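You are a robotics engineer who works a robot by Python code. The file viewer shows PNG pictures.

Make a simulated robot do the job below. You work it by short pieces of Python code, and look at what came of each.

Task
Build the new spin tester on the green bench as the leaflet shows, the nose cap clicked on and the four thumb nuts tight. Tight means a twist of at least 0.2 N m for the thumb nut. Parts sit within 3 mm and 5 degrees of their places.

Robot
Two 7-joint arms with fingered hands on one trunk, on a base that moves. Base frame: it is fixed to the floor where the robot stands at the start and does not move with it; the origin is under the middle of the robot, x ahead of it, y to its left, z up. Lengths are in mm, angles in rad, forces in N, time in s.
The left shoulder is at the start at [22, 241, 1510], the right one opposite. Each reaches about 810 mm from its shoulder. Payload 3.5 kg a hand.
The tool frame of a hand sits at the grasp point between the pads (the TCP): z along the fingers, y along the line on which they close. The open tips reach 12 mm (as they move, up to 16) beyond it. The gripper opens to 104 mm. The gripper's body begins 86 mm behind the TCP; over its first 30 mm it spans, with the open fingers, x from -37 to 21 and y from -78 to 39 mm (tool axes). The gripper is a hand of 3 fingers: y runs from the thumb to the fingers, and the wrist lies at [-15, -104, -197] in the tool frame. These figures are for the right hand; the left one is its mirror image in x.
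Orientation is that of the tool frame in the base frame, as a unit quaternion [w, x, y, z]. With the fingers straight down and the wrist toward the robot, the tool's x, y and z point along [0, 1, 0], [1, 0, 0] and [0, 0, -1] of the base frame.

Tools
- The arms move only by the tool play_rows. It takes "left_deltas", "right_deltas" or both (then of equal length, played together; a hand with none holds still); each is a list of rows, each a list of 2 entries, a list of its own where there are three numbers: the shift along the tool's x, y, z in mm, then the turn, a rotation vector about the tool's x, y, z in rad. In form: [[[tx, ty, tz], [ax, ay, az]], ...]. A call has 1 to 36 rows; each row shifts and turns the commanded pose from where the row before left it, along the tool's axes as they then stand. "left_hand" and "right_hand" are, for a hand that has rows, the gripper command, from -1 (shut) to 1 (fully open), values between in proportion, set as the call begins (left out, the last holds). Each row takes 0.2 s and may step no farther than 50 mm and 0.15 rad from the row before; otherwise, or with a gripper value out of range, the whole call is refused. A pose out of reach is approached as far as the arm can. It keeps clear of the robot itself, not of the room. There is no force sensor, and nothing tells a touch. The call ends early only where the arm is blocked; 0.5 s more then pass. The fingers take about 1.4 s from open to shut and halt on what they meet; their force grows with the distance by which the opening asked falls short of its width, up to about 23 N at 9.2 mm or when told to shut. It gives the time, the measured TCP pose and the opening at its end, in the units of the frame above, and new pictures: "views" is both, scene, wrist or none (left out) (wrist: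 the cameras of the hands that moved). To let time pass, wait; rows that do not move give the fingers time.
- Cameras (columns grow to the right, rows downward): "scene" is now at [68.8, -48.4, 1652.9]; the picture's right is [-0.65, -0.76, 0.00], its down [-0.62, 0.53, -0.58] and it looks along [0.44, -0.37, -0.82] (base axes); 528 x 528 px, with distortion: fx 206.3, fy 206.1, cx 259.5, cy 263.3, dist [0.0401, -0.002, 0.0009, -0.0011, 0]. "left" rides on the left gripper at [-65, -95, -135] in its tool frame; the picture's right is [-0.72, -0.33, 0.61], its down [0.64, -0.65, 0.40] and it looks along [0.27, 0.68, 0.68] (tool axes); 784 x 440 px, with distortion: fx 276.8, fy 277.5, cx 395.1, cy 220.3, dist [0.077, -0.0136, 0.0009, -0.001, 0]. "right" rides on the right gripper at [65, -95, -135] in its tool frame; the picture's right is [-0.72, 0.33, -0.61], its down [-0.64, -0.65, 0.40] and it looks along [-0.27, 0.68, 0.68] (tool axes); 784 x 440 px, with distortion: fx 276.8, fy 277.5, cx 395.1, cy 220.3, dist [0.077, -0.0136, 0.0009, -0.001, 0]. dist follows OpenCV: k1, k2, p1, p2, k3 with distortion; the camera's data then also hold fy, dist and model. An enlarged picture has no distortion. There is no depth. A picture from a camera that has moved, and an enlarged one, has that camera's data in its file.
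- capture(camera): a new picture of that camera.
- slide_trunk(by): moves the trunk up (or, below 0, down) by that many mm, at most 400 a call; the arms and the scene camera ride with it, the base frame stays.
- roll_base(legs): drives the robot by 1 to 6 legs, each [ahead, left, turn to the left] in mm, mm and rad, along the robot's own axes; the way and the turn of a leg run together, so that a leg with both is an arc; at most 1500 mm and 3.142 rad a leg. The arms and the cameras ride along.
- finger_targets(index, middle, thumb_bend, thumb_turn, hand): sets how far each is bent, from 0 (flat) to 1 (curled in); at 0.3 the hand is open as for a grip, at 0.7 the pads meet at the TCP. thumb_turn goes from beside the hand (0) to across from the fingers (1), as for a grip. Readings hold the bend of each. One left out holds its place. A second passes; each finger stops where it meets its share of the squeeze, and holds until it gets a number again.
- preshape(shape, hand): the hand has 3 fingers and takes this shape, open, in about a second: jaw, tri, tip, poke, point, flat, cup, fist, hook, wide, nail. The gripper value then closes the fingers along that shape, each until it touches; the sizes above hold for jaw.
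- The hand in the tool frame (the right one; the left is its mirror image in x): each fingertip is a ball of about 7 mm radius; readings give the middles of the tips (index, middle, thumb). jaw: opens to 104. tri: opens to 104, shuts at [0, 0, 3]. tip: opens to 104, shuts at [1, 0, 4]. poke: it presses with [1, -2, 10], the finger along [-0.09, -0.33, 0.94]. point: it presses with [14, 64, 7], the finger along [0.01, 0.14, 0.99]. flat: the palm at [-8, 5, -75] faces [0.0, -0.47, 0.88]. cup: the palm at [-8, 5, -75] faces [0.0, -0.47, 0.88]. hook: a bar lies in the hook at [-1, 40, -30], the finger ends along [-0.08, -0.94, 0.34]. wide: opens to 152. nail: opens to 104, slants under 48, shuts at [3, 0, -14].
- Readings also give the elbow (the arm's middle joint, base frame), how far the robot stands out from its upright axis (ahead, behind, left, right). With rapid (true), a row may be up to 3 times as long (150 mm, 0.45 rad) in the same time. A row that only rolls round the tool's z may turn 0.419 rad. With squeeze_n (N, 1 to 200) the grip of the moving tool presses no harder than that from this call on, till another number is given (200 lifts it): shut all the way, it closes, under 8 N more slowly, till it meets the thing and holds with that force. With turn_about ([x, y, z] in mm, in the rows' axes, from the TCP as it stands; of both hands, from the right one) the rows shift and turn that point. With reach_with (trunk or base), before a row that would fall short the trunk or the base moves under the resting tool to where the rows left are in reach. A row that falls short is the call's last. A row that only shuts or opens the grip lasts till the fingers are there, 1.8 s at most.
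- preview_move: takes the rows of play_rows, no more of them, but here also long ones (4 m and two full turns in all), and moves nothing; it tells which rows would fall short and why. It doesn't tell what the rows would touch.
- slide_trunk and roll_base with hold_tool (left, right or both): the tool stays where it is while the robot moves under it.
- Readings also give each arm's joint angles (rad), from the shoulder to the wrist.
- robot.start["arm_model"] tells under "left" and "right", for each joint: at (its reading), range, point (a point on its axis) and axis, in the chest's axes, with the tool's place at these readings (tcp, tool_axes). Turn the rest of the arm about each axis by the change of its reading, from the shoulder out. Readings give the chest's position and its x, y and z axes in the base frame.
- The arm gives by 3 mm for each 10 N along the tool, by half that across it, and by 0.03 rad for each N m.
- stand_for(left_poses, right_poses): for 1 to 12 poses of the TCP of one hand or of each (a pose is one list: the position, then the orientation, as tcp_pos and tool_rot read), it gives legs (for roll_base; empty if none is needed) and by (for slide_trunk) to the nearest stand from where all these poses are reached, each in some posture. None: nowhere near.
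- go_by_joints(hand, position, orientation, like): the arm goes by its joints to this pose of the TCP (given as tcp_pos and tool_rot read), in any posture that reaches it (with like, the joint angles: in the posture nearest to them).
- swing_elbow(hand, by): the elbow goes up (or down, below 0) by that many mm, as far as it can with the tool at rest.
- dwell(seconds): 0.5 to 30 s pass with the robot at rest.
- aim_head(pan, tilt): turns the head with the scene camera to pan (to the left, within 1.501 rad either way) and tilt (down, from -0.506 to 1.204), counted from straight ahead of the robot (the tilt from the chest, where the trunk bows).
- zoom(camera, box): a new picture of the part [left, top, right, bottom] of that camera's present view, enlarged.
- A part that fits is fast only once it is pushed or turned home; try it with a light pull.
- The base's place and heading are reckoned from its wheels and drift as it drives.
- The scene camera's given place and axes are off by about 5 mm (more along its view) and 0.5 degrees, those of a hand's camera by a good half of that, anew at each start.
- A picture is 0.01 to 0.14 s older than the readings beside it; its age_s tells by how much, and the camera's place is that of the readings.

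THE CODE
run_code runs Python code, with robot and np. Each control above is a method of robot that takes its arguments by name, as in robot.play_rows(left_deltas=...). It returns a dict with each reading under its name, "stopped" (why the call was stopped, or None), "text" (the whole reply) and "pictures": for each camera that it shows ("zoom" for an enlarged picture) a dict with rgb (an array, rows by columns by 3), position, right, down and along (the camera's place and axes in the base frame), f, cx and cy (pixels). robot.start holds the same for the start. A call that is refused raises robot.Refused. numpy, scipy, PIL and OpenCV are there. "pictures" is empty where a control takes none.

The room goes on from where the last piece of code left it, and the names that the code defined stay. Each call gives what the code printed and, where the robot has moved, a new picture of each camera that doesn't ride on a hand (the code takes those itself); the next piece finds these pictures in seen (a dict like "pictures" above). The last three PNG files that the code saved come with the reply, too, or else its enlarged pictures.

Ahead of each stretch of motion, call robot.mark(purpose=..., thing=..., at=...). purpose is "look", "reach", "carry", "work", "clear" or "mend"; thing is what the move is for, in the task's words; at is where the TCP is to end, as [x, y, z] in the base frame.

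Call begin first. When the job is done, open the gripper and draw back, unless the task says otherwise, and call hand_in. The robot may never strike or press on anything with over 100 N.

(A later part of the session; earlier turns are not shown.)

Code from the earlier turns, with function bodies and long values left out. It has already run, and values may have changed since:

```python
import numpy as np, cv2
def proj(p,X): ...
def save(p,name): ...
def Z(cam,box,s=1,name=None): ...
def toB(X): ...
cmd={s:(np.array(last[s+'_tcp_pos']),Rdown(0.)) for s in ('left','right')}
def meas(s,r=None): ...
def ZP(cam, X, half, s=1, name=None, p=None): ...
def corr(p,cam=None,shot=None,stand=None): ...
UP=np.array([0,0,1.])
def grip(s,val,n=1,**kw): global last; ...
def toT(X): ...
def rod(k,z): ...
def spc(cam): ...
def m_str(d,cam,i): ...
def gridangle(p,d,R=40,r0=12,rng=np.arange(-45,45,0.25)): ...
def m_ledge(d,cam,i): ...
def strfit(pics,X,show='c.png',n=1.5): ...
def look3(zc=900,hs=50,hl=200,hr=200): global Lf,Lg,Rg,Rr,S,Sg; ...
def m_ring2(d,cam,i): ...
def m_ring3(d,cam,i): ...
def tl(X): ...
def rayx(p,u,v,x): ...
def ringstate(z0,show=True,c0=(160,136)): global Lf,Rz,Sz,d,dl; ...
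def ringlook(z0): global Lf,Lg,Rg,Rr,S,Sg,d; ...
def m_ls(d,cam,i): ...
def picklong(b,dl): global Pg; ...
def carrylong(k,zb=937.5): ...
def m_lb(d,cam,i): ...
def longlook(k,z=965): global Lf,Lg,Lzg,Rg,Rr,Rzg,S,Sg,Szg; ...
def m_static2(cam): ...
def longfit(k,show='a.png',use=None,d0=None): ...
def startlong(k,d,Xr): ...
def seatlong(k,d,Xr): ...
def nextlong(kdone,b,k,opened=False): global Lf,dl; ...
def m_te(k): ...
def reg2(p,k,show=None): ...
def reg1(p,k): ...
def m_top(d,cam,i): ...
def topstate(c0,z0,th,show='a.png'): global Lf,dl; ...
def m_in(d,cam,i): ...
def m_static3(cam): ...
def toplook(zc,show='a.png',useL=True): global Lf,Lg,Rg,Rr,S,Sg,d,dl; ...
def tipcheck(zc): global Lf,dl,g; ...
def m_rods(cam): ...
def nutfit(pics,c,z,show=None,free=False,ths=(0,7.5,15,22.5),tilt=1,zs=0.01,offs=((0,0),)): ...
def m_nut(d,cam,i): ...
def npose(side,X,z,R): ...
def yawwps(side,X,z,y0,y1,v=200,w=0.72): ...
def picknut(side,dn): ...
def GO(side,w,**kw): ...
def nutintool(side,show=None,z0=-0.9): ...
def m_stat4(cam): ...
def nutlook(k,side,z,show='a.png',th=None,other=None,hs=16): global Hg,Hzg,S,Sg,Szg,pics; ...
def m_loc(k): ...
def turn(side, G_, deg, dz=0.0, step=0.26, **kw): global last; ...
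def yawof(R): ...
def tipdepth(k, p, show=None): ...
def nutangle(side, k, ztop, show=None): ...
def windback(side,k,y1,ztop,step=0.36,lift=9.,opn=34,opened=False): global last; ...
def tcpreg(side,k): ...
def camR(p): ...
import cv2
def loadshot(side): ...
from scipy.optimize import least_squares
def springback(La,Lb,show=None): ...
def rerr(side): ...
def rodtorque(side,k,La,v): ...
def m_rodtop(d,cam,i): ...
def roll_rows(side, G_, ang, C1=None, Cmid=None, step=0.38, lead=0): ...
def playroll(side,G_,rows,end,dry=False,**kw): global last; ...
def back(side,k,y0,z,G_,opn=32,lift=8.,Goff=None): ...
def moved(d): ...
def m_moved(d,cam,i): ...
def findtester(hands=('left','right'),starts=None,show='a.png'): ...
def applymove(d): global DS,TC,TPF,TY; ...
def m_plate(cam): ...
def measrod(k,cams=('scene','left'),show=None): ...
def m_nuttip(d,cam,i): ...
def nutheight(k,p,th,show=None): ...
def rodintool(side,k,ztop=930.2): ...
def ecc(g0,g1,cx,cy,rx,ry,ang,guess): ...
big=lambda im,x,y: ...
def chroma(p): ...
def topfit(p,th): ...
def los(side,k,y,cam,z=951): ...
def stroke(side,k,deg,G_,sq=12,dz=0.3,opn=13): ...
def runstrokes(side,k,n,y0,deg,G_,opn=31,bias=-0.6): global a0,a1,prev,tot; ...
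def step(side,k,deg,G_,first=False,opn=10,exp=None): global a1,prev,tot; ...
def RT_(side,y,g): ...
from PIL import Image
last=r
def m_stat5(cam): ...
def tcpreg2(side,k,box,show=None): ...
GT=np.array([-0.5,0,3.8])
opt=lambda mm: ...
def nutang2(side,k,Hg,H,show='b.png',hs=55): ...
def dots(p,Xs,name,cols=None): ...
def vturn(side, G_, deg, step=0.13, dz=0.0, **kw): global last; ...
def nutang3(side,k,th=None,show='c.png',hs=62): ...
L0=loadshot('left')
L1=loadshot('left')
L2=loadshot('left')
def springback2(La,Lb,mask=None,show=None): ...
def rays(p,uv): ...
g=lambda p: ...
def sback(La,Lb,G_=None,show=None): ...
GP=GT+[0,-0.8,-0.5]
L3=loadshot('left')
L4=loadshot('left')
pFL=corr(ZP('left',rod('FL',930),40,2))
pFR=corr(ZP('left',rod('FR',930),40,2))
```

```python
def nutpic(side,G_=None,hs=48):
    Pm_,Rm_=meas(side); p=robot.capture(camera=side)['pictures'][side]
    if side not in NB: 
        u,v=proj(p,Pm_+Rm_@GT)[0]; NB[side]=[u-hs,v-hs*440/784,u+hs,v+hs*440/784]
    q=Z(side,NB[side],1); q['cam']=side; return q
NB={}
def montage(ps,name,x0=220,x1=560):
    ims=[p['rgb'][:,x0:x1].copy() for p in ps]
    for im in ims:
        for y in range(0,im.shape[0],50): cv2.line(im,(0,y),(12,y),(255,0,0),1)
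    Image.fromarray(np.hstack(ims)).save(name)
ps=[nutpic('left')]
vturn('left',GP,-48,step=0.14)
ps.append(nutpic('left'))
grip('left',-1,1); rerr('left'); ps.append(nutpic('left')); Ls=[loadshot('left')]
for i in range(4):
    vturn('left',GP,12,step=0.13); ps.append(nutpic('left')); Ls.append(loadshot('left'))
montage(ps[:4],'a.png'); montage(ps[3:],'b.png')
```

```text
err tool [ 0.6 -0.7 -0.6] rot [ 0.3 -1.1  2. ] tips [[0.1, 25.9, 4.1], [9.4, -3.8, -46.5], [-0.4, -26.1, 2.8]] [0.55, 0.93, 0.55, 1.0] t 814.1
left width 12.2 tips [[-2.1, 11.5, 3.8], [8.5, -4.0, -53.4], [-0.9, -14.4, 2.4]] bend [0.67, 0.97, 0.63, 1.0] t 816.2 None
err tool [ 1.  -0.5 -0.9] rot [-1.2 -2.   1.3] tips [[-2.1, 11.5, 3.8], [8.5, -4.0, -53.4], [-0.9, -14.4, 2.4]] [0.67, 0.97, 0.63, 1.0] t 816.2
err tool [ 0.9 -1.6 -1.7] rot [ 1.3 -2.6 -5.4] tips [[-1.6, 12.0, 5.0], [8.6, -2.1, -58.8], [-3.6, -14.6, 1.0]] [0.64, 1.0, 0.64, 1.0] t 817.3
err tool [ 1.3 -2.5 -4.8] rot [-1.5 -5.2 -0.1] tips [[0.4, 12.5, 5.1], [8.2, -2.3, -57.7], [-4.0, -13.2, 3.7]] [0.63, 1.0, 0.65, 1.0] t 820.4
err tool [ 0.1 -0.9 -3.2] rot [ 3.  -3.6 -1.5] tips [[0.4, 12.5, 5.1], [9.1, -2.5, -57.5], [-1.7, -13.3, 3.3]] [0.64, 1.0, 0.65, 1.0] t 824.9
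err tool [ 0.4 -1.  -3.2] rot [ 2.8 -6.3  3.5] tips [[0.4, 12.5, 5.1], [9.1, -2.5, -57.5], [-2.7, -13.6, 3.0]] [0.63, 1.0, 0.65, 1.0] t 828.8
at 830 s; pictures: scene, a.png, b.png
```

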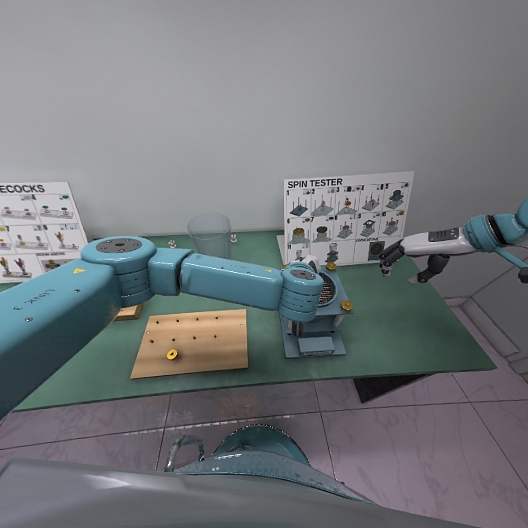

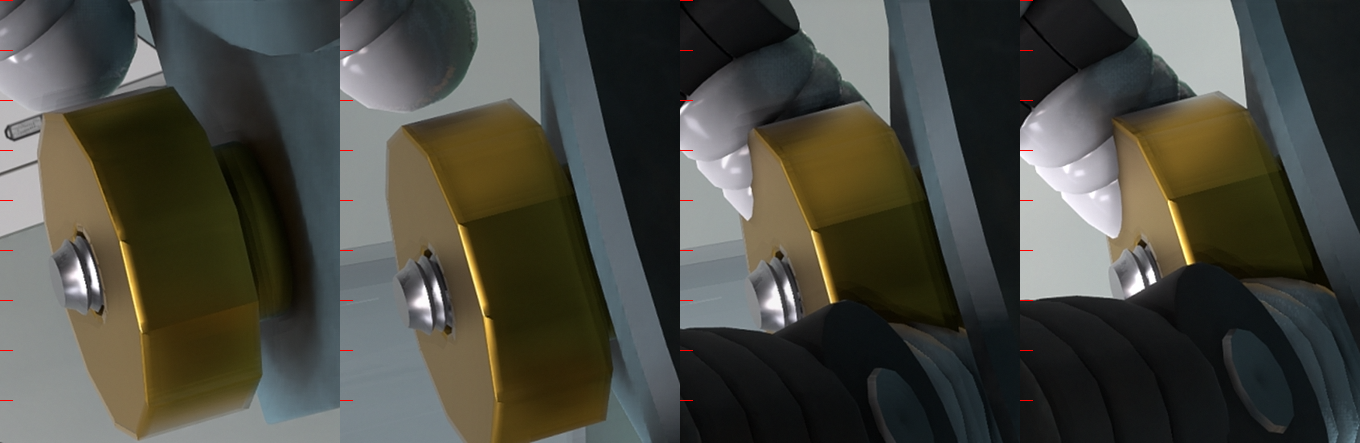

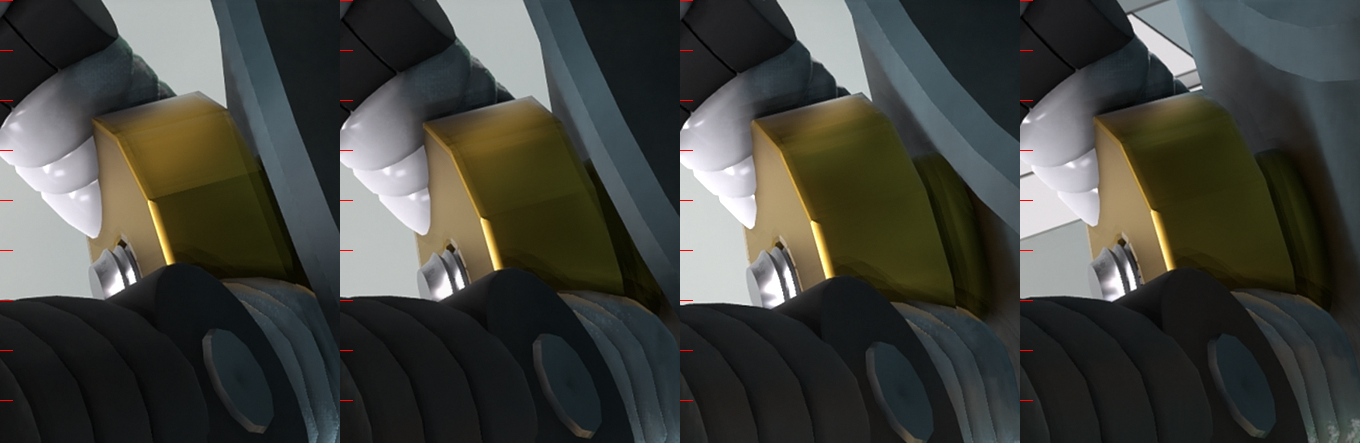

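```python
L3=loadshot('left')
grip('left',opt(37),2); rerr('left'); L4=loadshot('left'); v=sback(L3,L4); v=sback(Ls[-1],L4)
pFL2=corr(ZP('left',rod('FL',930),40,2))
Image.fromarray(np.hstack([pFL['rgb'][:,520:1260],pFL2['rgb'][:,520:1260]])).save('a.png')
d=nutang3('left','FL')
```

```text
left width 37.7 tips [[-0.5, 26.6, 4.8], [9.1, -3.9, -47.8], [-0.7, -27.6, 3.3]] bend [0.55, 0.93, 0.55, 1.0] t 831.1 None
err tool [ 0.3 -0.5 -1.3] rot [ 2.5 -5.6 -1.1] tips [[-0.5, 26.6, 4.8], [9.1, -3.9, -47.8], [-0.7, -27.6, 3.3]] [0.55, 0.93, 0.55, 1.0] t 831.1
spring-back rot (mrad) [ 0.7 -1.   0.3] shift [ 1.2  0.9 -2.2] tool [-0.7 -0.6  2.5] n [72, 81, 10, 0] median err 0.04 -> torque about z -0.01 Nm
spring-back rot (mrad) [ 0.6 -0.9  0.3] shift [ 1.2  0.9 -2.2] tool [-0.7 -0.6  2.5] n [72, 81, 9, 0] median err 0.04 -> torque about z -0.01 Nm
0.557 {'w': 67.4, 'u': 69.1, 'z': 929.2, 'th': -13.7}
0.541 {'w': 66.3, 'u': 68.7, 'z': 929.4, 'th': 16.0}
0.541 {'w': 66.3, 'u': 68.7, 'z': 929.4, 'th': 16.1}
nut angle 16.3; top over the pinch 3.0; off the pinch 8.2 -0.8
at 831 s; pictures: scene, a.png, c.png
```

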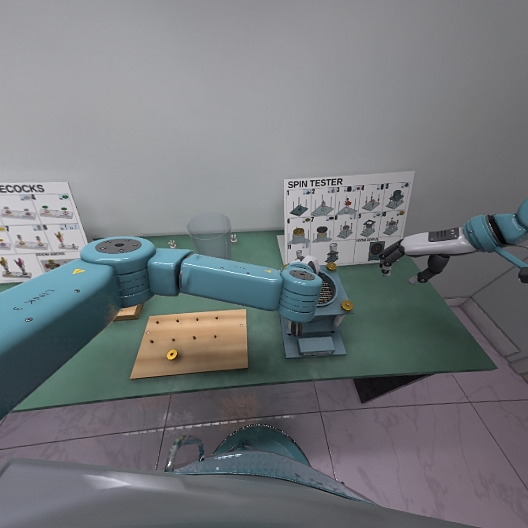

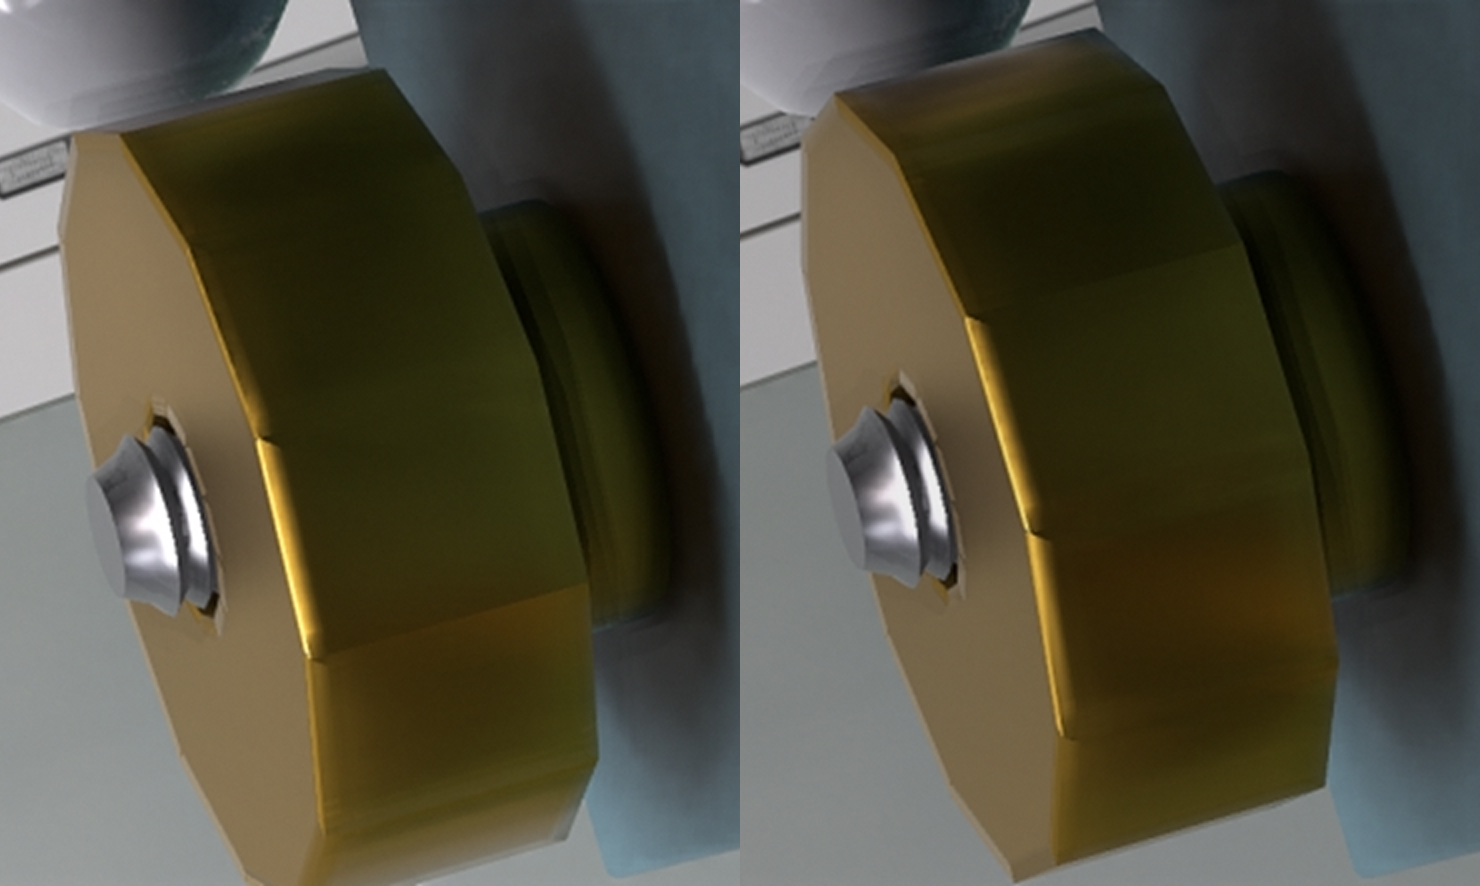

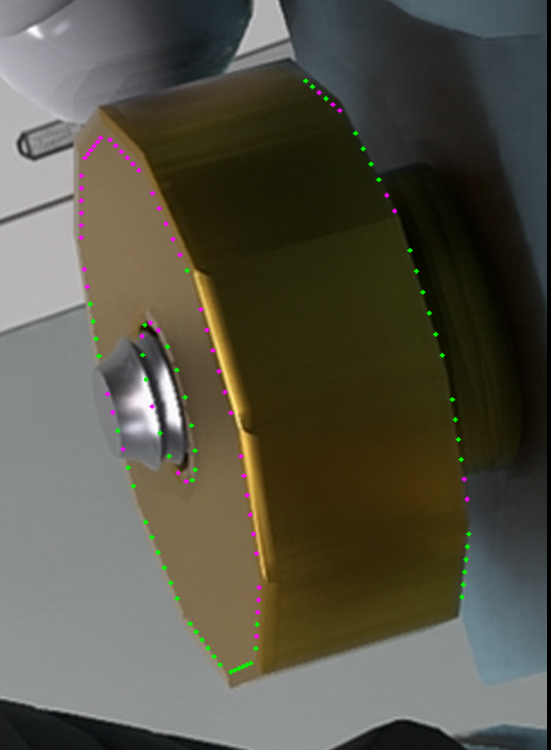

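```python
ims=[]
for p in ps:
    ims.append(cv2.resize(p['rgb'][215:345,255:365],None,fx=3.4,fy=3.4,interpolation=cv2.INTER_CUBIC))
ims.append(np.zeros_like(ims[0]))
Image.fromarray(np.vstack([np.hstack(ims[:4]),np.hstack(ims[4:])])).save('a.png')
q=Z('left',[int(NB['left'][0])+24,int(NB['left'][1])+20,int(NB['left'][0])+24+40,int(NB['left'][1])+20+23],1,'b.png')
q2=ZP('left',rod('FR',931),18,1,'c.png')
```

```text
at 831 s; pictures: a.png, b.png, c.png
```

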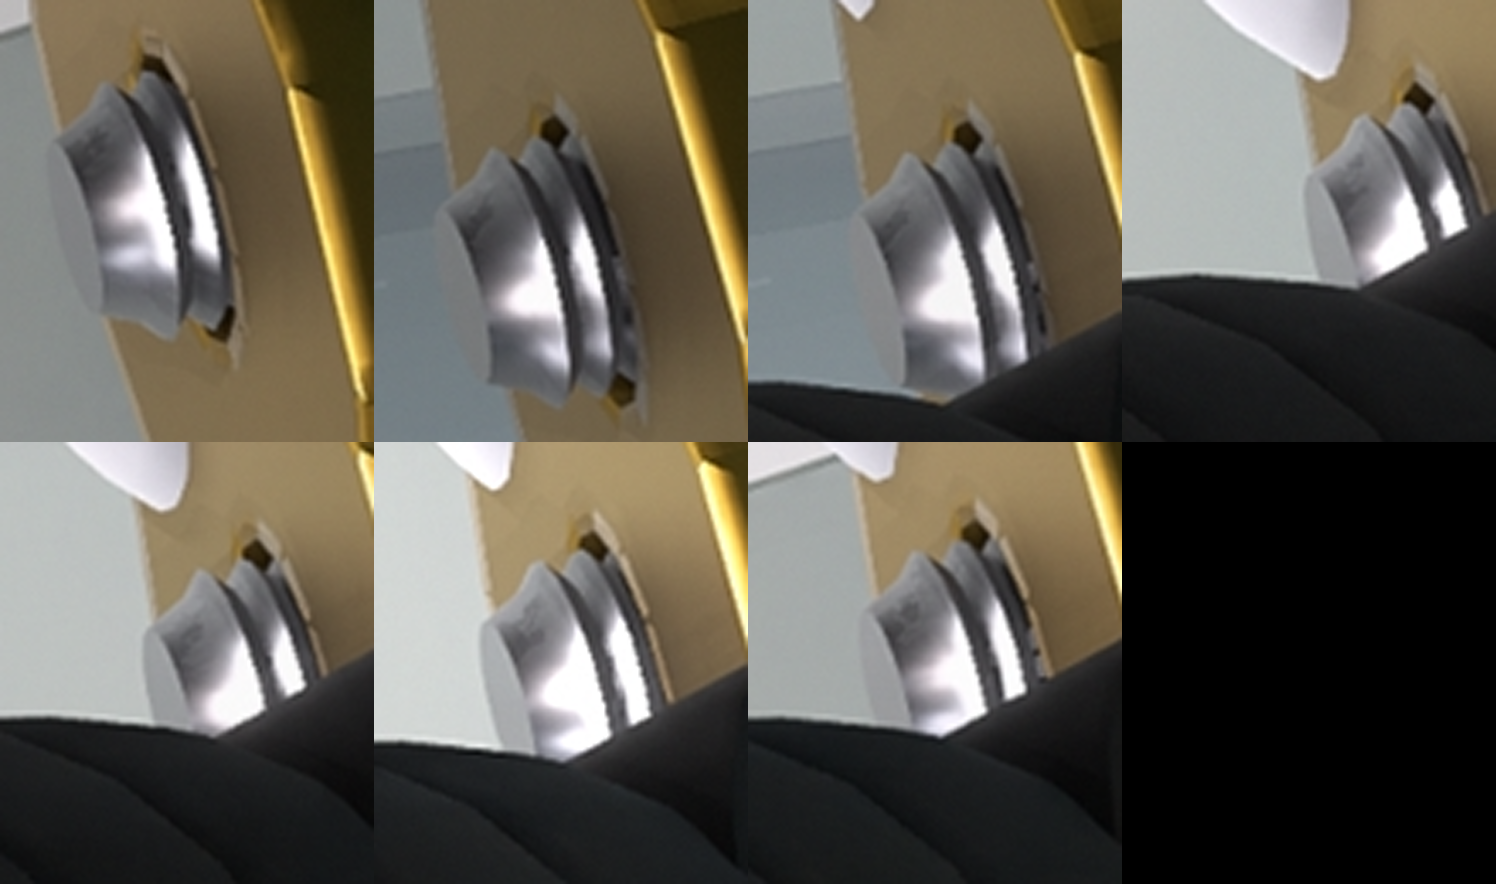

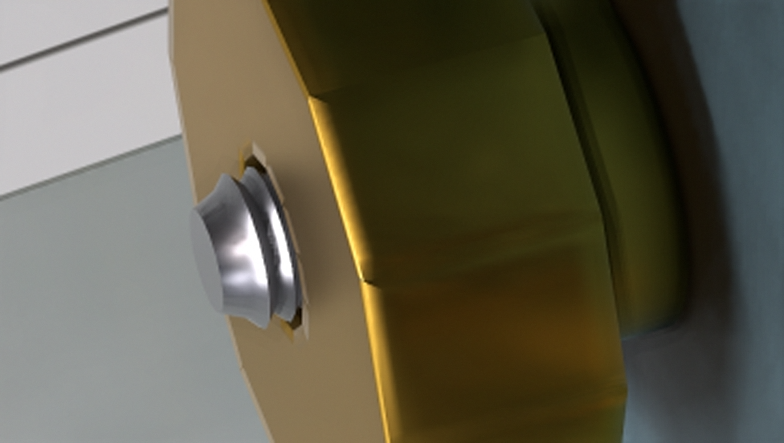

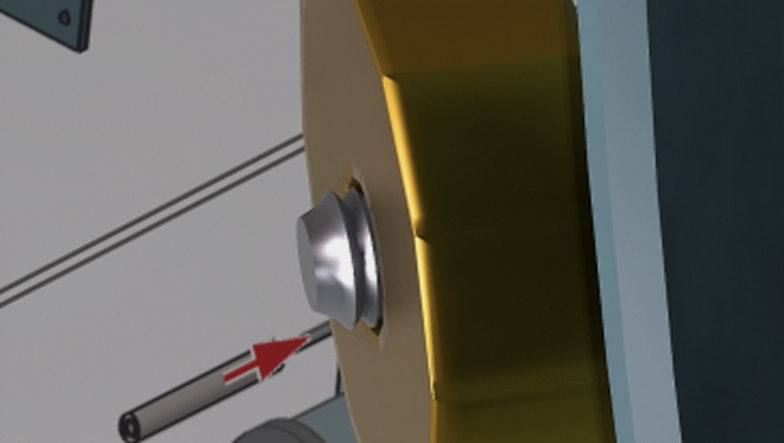

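```python
ga=cv2.cvtColor(pFL['rgb'],cv2.COLOR_RGB2GRAY).astype(np.float32); gb=cv2.cvtColor(pFL2['rgb'],cv2.COLOR_RGB2GRAY).astype(np.float32)
def ecc(ga,gb,poly,t0):
    m=np.zeros(ga.shape,np.uint8); cv2.fillPoly(m,[np.array(poly,np.int32)],255); ys,xs=np.nonzero(m)
    from scipy.ndimage import map_coordinates,gaussian_filter
    A=gaussian_filter(ga,1.2)[ys,xs]; Bb=gaussian_filter(gb,1.2)
    def res(v): 
        x=map_coordinates(Bb,[ys+v[1],xs+v[0]],order=1); return (x-x.mean())/x.std()-(A-A.mean())/A.std()
    s=least_squares(res,t0,diff_step=None,x_scale=1.,method='lm'); return s.x,np.sqrt(np.mean(s.fun**2))
print('rod',ecc(ga,gb,[[612,478],[655,442],[685,440],[722,520],[728,595],[695,608],[645,590],[618,545]],[0.5,-29.]))
print('hub',ecc(ga,gb,[[1030,190],[1080,190],[1160,350],[1215,540],[1190,635],[1140,640],[1150,520],[1100,350]],[0.5,-29.]))
t,_=ecc(ga,gb,[[612,478],[655,442],[685,440],[722,520],[728,595],[695,608],[645,590],[618,545]],[0.5,-29.])
Bw=cv2.warpAffine(pFL2['rgb'],np.float32([[1,0,-t[0]],[0,1,-t[1]]]),ga.shape[::-1],flags=cv2.INTER_CUBIC)
ov=np.dstack([cv2.cvtColor(pFL['rgb'],cv2.COLOR_RGB2GRAY),cv2.cvtColor(Bw,cv2.COLOR_RGB2GRAY),cv2.cvtColor(Bw,cv2.COLOR_RGB2GRAY)])
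ov=np.clip((ov/255.)**0.6*255,0,255).astype(np.uint8)
Image.fromarray(cv2.resize(ov[30:886,540:1260],None,fx=1.5,fy=1.5,interpolation=cv2.INTER_CUBIC)).save('a.png')
Image.fromarray(cv2.resize(np.hstack([pFL['rgb'][380:660,590:780],Bw[380:660,590:780]]),None,fx=4,fy=4,interpolation=cv2.INTER_CUBIC)).save('b.png')
```

```text
rod (array([ -0.1, -27.9]), np.float64(0.05207564912899279))
hub (array([ -1.4, -29.6]), np.float64(0.07614239105814143))
at 831 s; pictures: a.png, b.png
```

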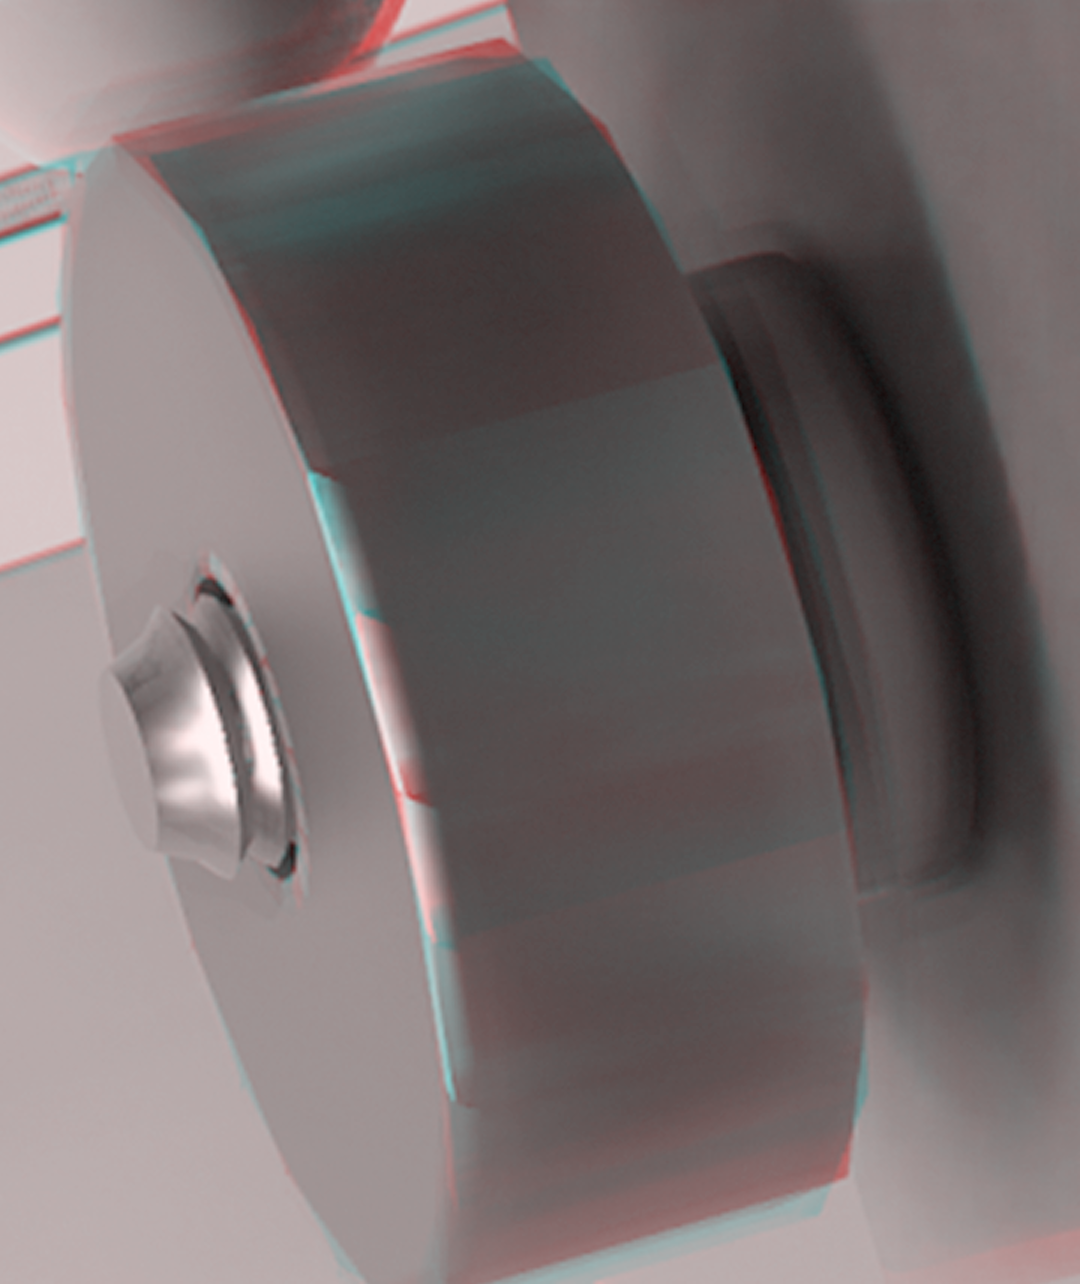

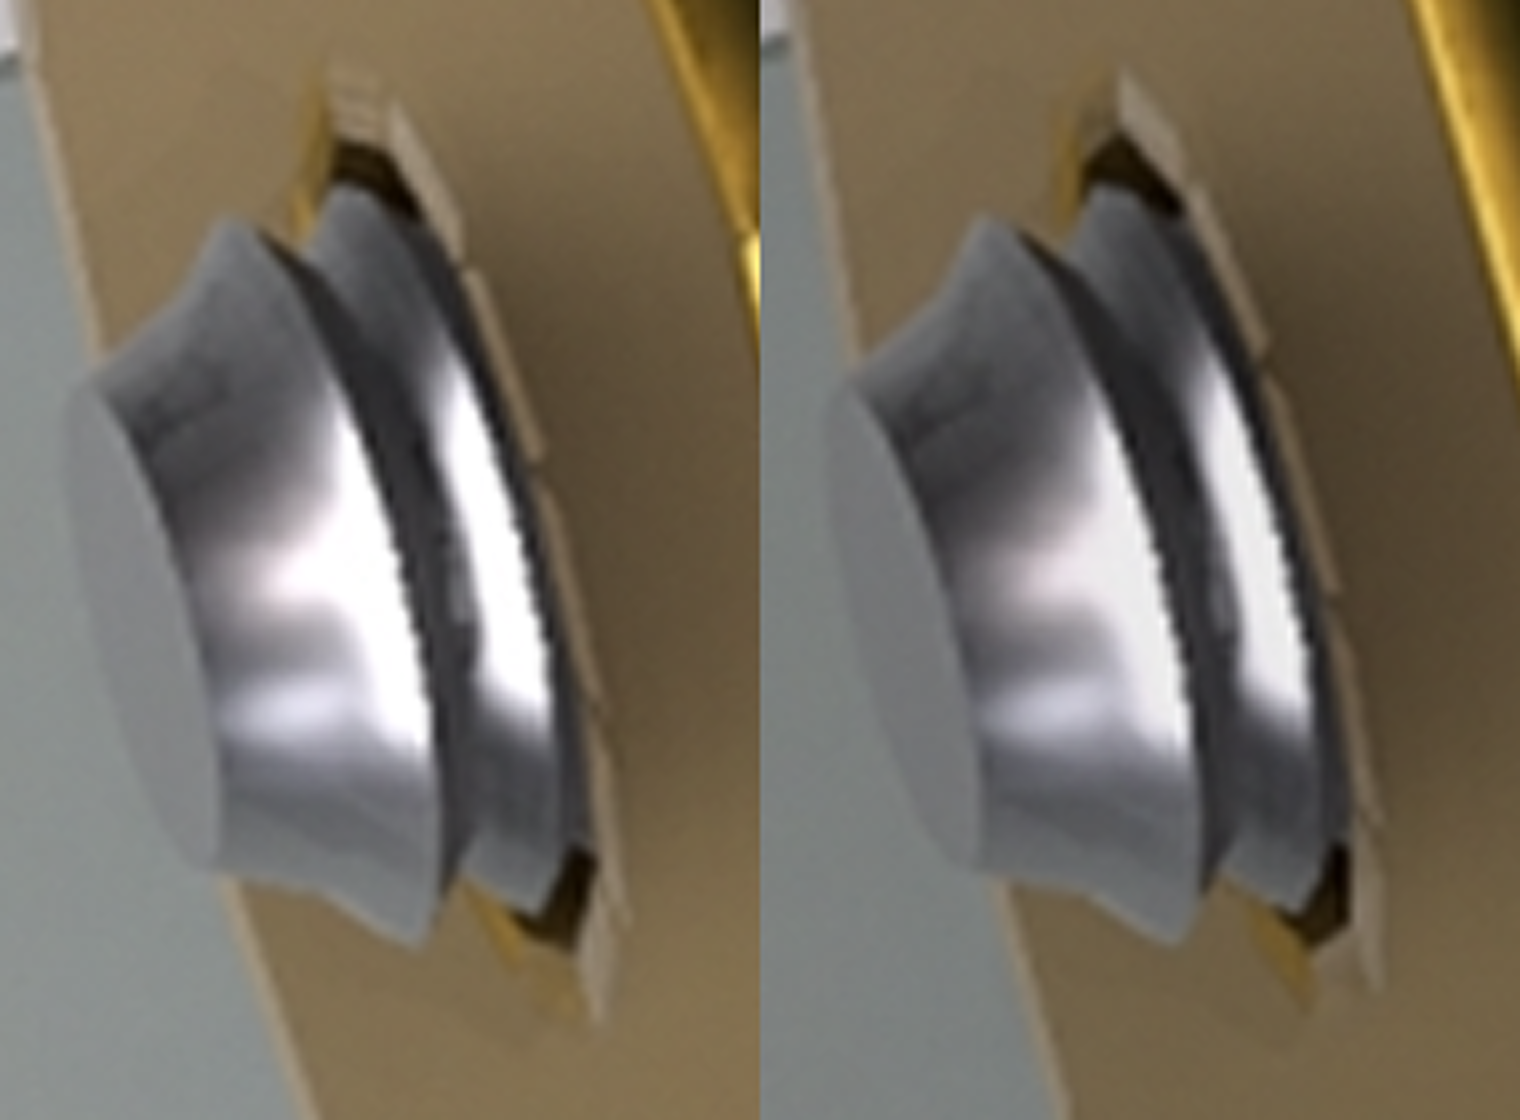

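```python
print('L0(-14) -> Ls0(-13): commanded +17.5'); sback(L0,Ls[0])
print('L1(-30) -> Ls1(-25): commanded +87.3'); sback(L1,Ls[1])
print('L1(-30) -> Ls2(-37): commanded -122.2'); sback(L1,Ls[2])
print('L2(-47) -> Ls3(-49): commanded -34.9'); sback(L2,Ls[3])
print('Ls3(-49) -> Ls4(-61): commanded -209.4'); sback(Ls[3],Ls[4])
for i in range(3): print('Ls',i,'commanded -209.4'); sback(Ls[i],Ls[i+1])
```

```text
L0(-14) -> Ls0(-13): commanded +17.5
spring-back rot (mrad) [1.7 3.  9.9] shift [0.9 0.6 0.3] tool [0.9 0.5 0.6] n [269, 114, 1, 0] median err 0.27 -> torque about z -0.33 Nm
L1(-30) -> Ls1(-25): commanded +87.3
spring-back rot (mrad) [-5.8 10.2 78.2] shift [-5.4  4.   1.2] tool [ 0.2 -6.7 -1.7] n [94, 61, 0, 0] median err 0.53 -> torque about z -2.61 Nm
L1(-30) -> Ls2(-37): commanded -122.2
spring-back rot (mrad) [  6.5  17.4 -90.8] shift [-5.5 -5.8  5. ] tool [-1.6  0.4 -9.3] n [23, 51, 0, 0] median err 0.53 -> torque about z 3.03 Nm
L2(-47) -> Ls3(-49): commanded -34.9
spring-back rot (mrad) [  5.2  -1.3 -29.4] shift [-1.2 -1.6  0.7] tool [-0.7  0.9 -1.8] n [86, 97, 0, 0] median err 0.16 -> torque about z 0.98 Nm
Ls3(-49) -> Ls4(-61): commanded -209.4
spring-back rot (mrad) [ 80.7  64.6 -34. ] shift [-51.4  51.   43.1] tool [ 15.2 -67.8 -47.6] n [1, 9, 0, 0] median err 1.51 -> torque about z 1.13 Nm
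Ls 0 commanded -209.4
spring-back rot (mrad) [142.7 -88.9 117.8] shift [ 4.3 10.4  5.7] tool [11.7 -1.3  4.5] n [17, 5, 0, 0] median err 2.18 -> torque about z -3.93 Nm
Ls 1 commanded -209.4
spring-back rot (mrad) [ 107.1 -125.8   88.1] shift [-2.3  9.9  8.8] tool [10.6 -8.3 -1.5] n [8, 6, 0, 0] median err 3.95 -> torque about z -2.94 Nm
Ls 2 commanded -209.4
spring-back rot (mrad) [126.2 181.  112.5] shift [-115.5   45.8   82.5] tool [  18.5 -105.6 -103.8] n [3, 13, 0, 0] median err 2.64 -> torque about z -3.75 Nm
at 831 s; pictures: none, as the robot has not moved
```

```python
vturn('left',GP,-24,step=0.14)
ps=[nutpic('left')]
grip('left',opt(17),2,squeeze_n=7); rerr('left'); ps.append(nutpic('left'))
for i in range(2):
    vturn('left',GP,12,step=0.13); ps.append(nutpic('left'))
L3=loadshot('left'); montage(ps,'a.png')
```

```text
err tool [ 0.8 -0.7 -0.5] rot [ 4.2 -0.5 -5.8] tips [[-0.5, 26.6, 4.8], [9.2, -3.5, -47.5], [-0.7, -27.6, 3.3]] [0.55, 0.93, 0.55, 1.0] t 832.3
left width 22.7 tips [[0.1, 16.7, 4.1], [9.5, -3.8, -54.7], [-0.3, -19.1, 1.8]] bend [0.62, 0.98, 0.6, 1.0] t 834.3 None
err tool [ 1.2 -0.4 -0.3] rot [ 2.1  0.7 -2.1] tips [[0.1, 16.7, 4.1], [9.5, -3.8, -54.7], [-0.3, -19.1, 1.8]] [0.62, 0.98, 0.6, 1.0] t 834.3
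err tool [-0.2 -1.  -0.6] rot [ 3.  -4.7 -6.4] tips [[0.1, 17.5, 3.4], [9.2, -2.8, -57.7], [-1.1, -19.8, 3.4]] [0.61, 0.99, 0.6, 1.0] t 835.4
err tool [-0.3 -0.5 -0.8] rot [ 2.  -8.3  0.8] tips [[0.1, 17.5, 3.4], [9.6, -3.7, -54.2], [-1.1, -19.8, 3.4]] [0.61, 0.98, 0.6, 1.0] t 836.4
at 836 s; pictures: scene, a.png
```

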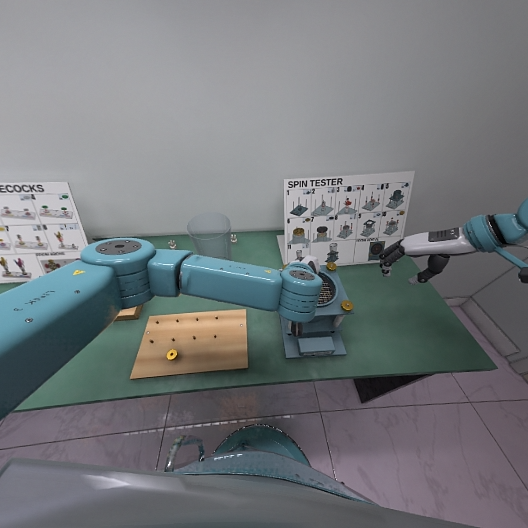

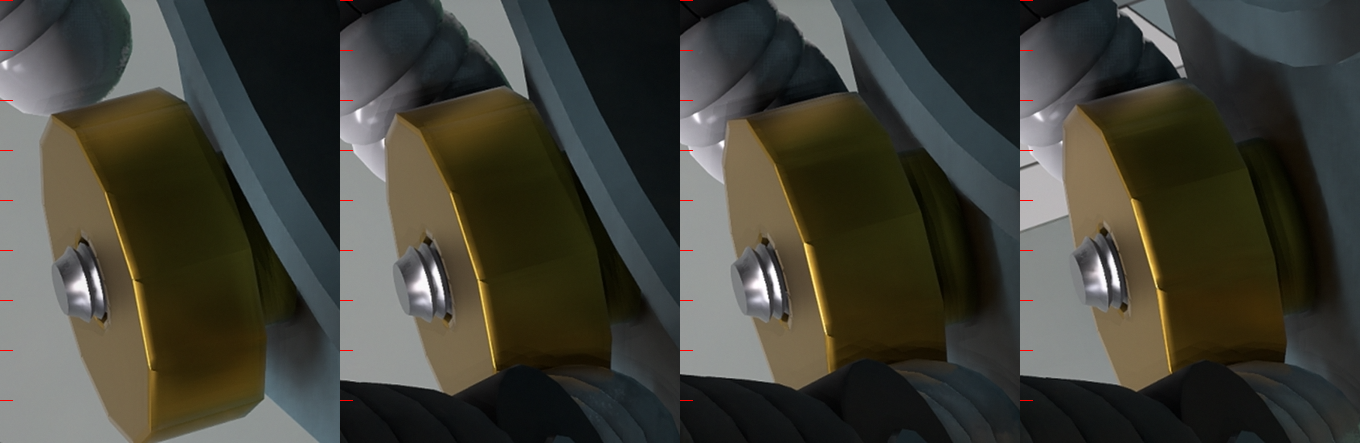

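```python
grip('left',opt(37),2); rerr('left'); L4=loadshot('left'); v=sback(L3,L4); d=nutang3('left','FL')
```

```text
left width 38.6 tips [[-0.2, 25.1, 3.6], [8.2, -2.8, -47.5], [-0.2, -25.6, 2.9]] bend [0.56, 0.93, 0.55, 1.0] t 838.1 None
err tool [ 0.  -2.1 -1.6] rot [ 0.9 -5.7  2.5] tips [[-0.2, 25.1, 3.6], [8.2, -2.8, -47.5], [-0.2, -25.6, 2.9]] [0.56, 0.93, 0.55, 1.0] t 838.1
spring-back rot (mrad) [-0.1  1.1  0.8] shift [-0.6 -0.1 -0.1] tool [-0.5  0.  -0.4] n [88, 79, 9, 0] median err 0.03 -> torque about z -0.03 Nm
0.616 {'w': 59.4, 'u': 69.6, 'z': 931.9, 'th': 16.4}
0.614 {'w': 59.7, 'u': 69.6, 'z': 931.8, 'th': 16.1}
0.589 {'w': 58.5, 'u': 69.7, 'z': 932.1, 'th': 17.0}
nut angle 16.4; top over the pinch 5.7; off the pinch 1.4 -1.5
at 838 s; pictures: scene, c.png
```

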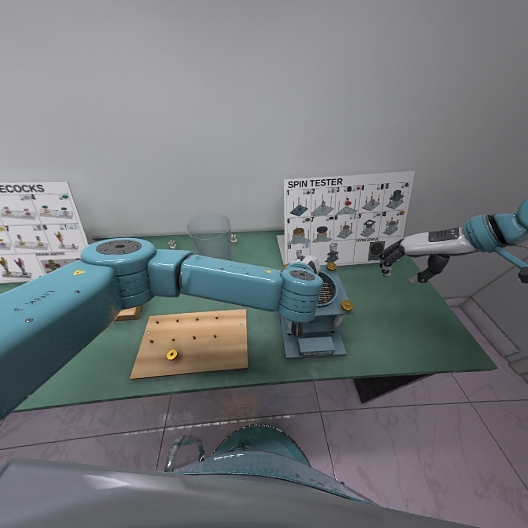

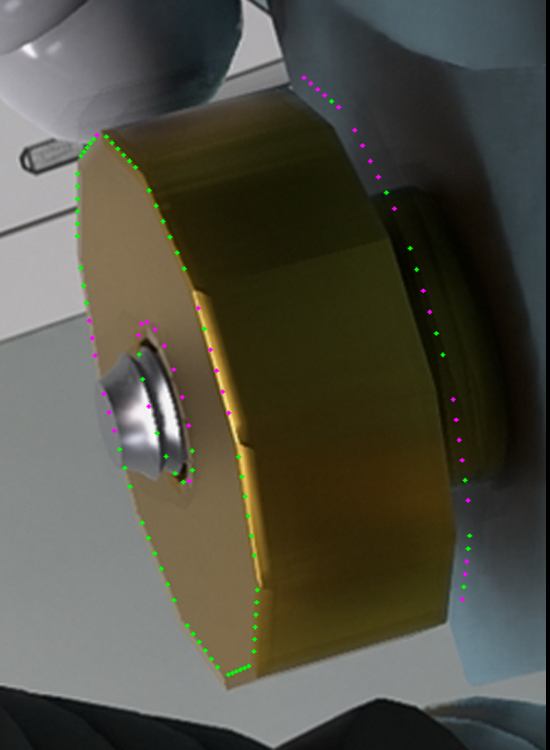

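```python
robot.mark(purpose='work',thing='far-left thumb nut',at=[float(x) for x in cmd['left'][0]+[0,0,3]])
def fshot(side):
    L=loadshot(side); L['n']=Z(side,[330,195,470,274+60] if side=='left' else [314,195,454,334],1); L['r']=last; return L
F0=fshot('left')
grip('left',opt(17),2,squeeze_n=7); rerr('left'); F1=fshot('left')
P,R=cmd['left']; up=R.T@np.array([0,0,3.])
r=robot.play_rows(left_deltas=[[[float(x) for x in up],[0,0,0]]]); last=r; cmd['left']=(P+[0,0,3.],R); rerr('left'); F2=fshot('left')
r=robot.dwell(seconds=1.0); last=r; rerr('left'); F3=fshot('left')
for a,b,n in ((F0,F1,'close'),(F1,F2,'lift'),(F2,F3,'dwell')): print(n); sback(a,b)
Image.fromarray(np.hstack([f['n']['rgb'][:,:] for f in (F1,F2,F3)])).save('a.png'); print(F1['n']['rgb'].shape)
```

```text
left width 21.2 tips [[-0.5, 17.4, 3.8], [8.5, -3.1, -54.2], [-0.3, -18.0, 2.0]] bend [0.62, 0.98, 0.61, 1.0] t 840.0 None
err tool [-0.  -2.  -1.4] rot [ 0.9 -5.7  2.5] tips [[-0.5, 17.4, 3.8], [8.5, -3.1, -54.2], [-0.3, -18.0, 2.0]] [0.62, 0.98, 0.61, 1.0] t 840.0
err tool [-1.2 -0.8 -0.5] rot [ 2.6 -1.1 -7.4] tips [[-0.5, 17.4, 3.8], [8.3, -1.6, -58.5], [-0.9, -18.0, 2.3]] [0.62, 1.0, 0.61, 1.0] t 840.8
err tool [-0.8 -0.4  0.7] rot [ 1.8 -1.1 -5.6] tips [[0.5, 16.6, 4.2], [8.3, -1.6, -58.5], [-0.4, -18.0, 3.4]] [0.62, 1.0, 0.61, 1.0] t 841.8
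close
spring-back rot (mrad) [-0.2  0.   0.2] shift [ 0.1 -0.1 -0.1] tool [0.  0.1 0.1] n [99, 77, 8, 0] median err 0.03 -> torque about z -0.01 Nm
lift
spring-back rot (mrad) [ 1.7  2.8 -7. ] shift [ 0.4 -0.1  1.2] tool [ 1.2  0.1 -0.5] n [84, 78, 10, 0] median err 0.05 -> torque about z 0.23 Nm
dwell
spring-back rot (mrad) [0.3 0.4 2. ] shift [ 0.3 -0.   0.7] tool [ 0.7  0.1 -0.2] n [99, 78, 9, 0] median err 0.04 -> torque about z -0.07 Nm
(443, 784, 3)
at 842 s; pictures: scene
```

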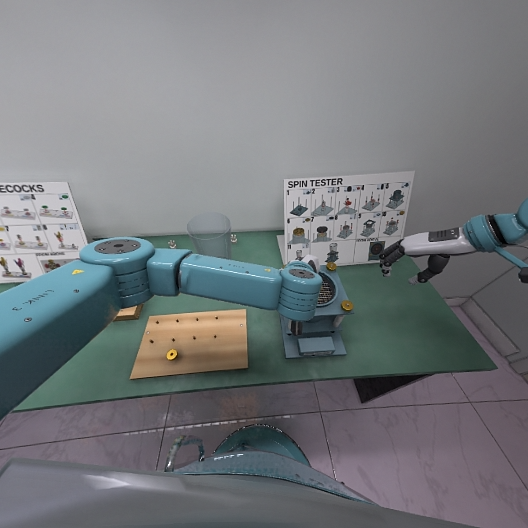

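```python
Image.fromarray(np.hstack([f['n']['rgb'][:,170:620] for f in (F1,F2,F3)])).save('a.png')
Image.fromarray(F1['n']['rgb']).save('b.png')
```

```text
at 842 s; pictures: a.png, b.png
```

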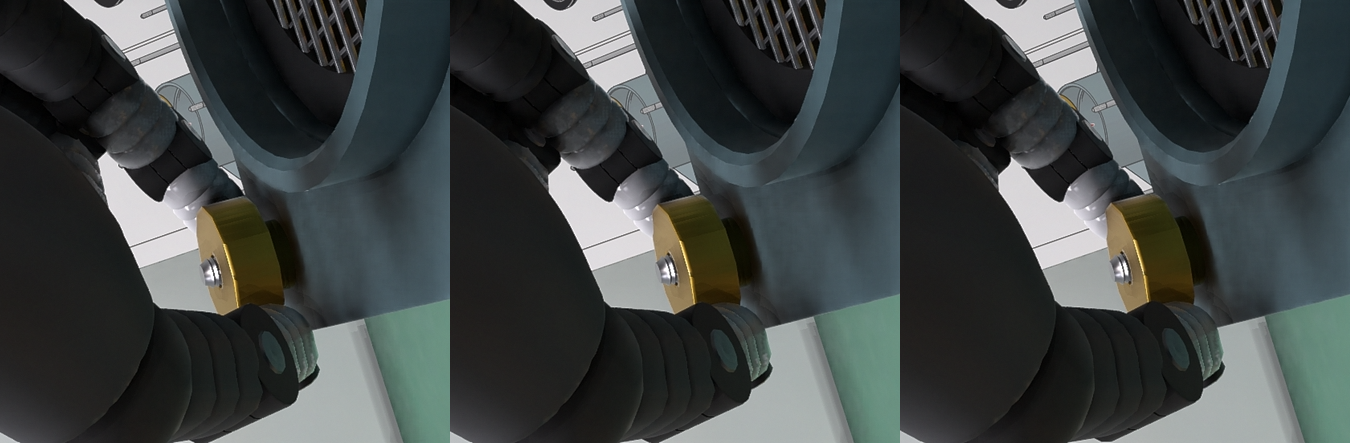

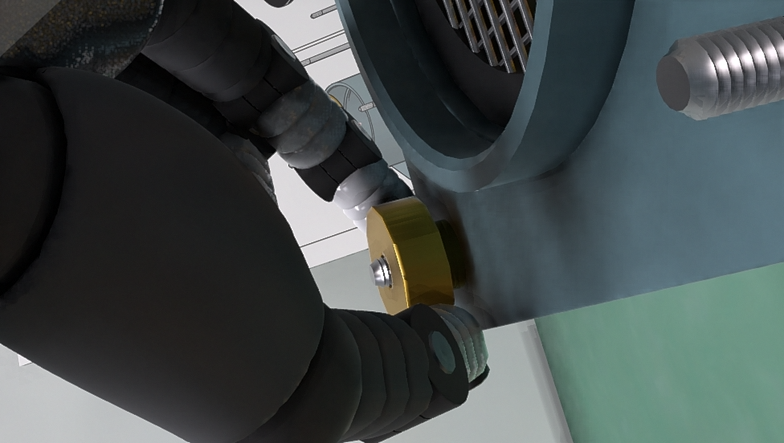

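```python
G=lambda f:cv2.cvtColor(f['n']['rgb'],cv2.COLOR_RGB2GRAY).astype(np.float32)
PAT=dict(thumb=[[425,315],[465,315],[482,350],[478,378],[440,395],[415,350]],index=[[325,150],[352,128],[378,160],[385,185],[360,205],[335,200]],nut=[[368,255],[395,250],[398,292],[370,292]],palm=[[20,60],[120,20],[140,60],[60,120]])
sc=F1['n']['f']/175; print('px per mm',sc)
for a,b,n in ((F1,F2,'lift'),(F1,F3,'lift+dwell')):
    print(n,{k:(ecc(G(a),G(b),v,[0.3,0.2])[0]/sc).round(2) for k,v in PAT.items()})
Rc=camR(F1['n']); Rm_=F1['pose'][1]
for nm,ax in (('up',UP),('tool x',Rm_[:,0]),('tool y',Rm_[:,1]),('tool z',Rm_[:,2])):
    X=F1['pose'][0]+Rm_@GT; print(nm,((proj(F1['n'],X+ax)-proj(F1['n'],X))[0]/sc).round(2))
```

```text
px per mm 5.112
lift {'thumb': array([ 0.5, -0.3]), 'index': array([0.1, 0. ]), 'nut': array([ 1.2, -0.4]), 'palm': array([-0. , -0.1])}
lift+dwell {'thumb': array([ 0.9, -0.4]), 'index': array([0.1, 0. ]), 'nut': array([ 1.9, -0.7]), 'palm': array([-0.1, -0.1])}
up [-0.9  0.3]
tool x [-0.7  0.6]
tool y [-0.4 -0.8]
tool z [0.6 0.3]
at 842 s; pictures: none, as the robot has not moved
```

```python
r=robot.dwell(seconds=1.0); last=r; F3b=fshot('left'); print('second dwell'); sback(F3,F3b)
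print({k:(ecc(G(F3),G(F3b),v,[0.3,0.2])[0]/sc).round(2) for k,v in PAT.items()})
grip('left',opt(37),2); rerr('left'); F4=fshot('left'); print('release'); sback(F3b,F4); print('whole'); sback(F0,F4)
```

```text
second dwell
spring-back rot (mrad) [-0.3 -0.4  0.5] shift [ 0.3 -0.1  0.1] tool [0.2 0.2 0.1] n [101, 85, 10, 0] median err 0.04 -> torque about z -0.02 Nm
{'thumb': array([0. , 0.1]), 'index': array([ 0.3, -0.6]), 'nut': array([ 0.1, -0. ]), 'palm': array([ 0., -0.])}
left width 35.9 tips [[0.0, 26.8, 3.4], [8.8, -3.2, -49.6], [0.4, -26.2, 3.0]] bend [0.55, 0.94, 0.56, 1.0] t 844.1 None
err tool [ 0.2 -0.6 -1.7] rot [ 1.8 -1.1 -5.6] tips [[0.0, 26.8, 3.4], [8.8, -3.2, -49.6], [0.4, -26.2, 3.0]] [0.55, 0.94, 0.56, 1.0] t 844.1
release
spring-back rot (mrad) [-0.1 -0.5 -0.6] shift [-0.6  0.1  1.2] tool [ 0.6 -0.2 -1.2] n [96, 88, 9, 0] median err 0.04 -> torque about z 0.02 Nm
whole
spring-back rot (mrad) [ 1.6  2.4 -4.9] shift [ 0.6 -0.2  3.2] tool [ 2.8  0.3 -1.8] n [54, 78, 5, 0] median err 0.06 -> torque about z 0.16 Nm
at 844 s; pictures: scene, 2789_zoom.png, 2792_zoom.png, 2793_zoom.png
```

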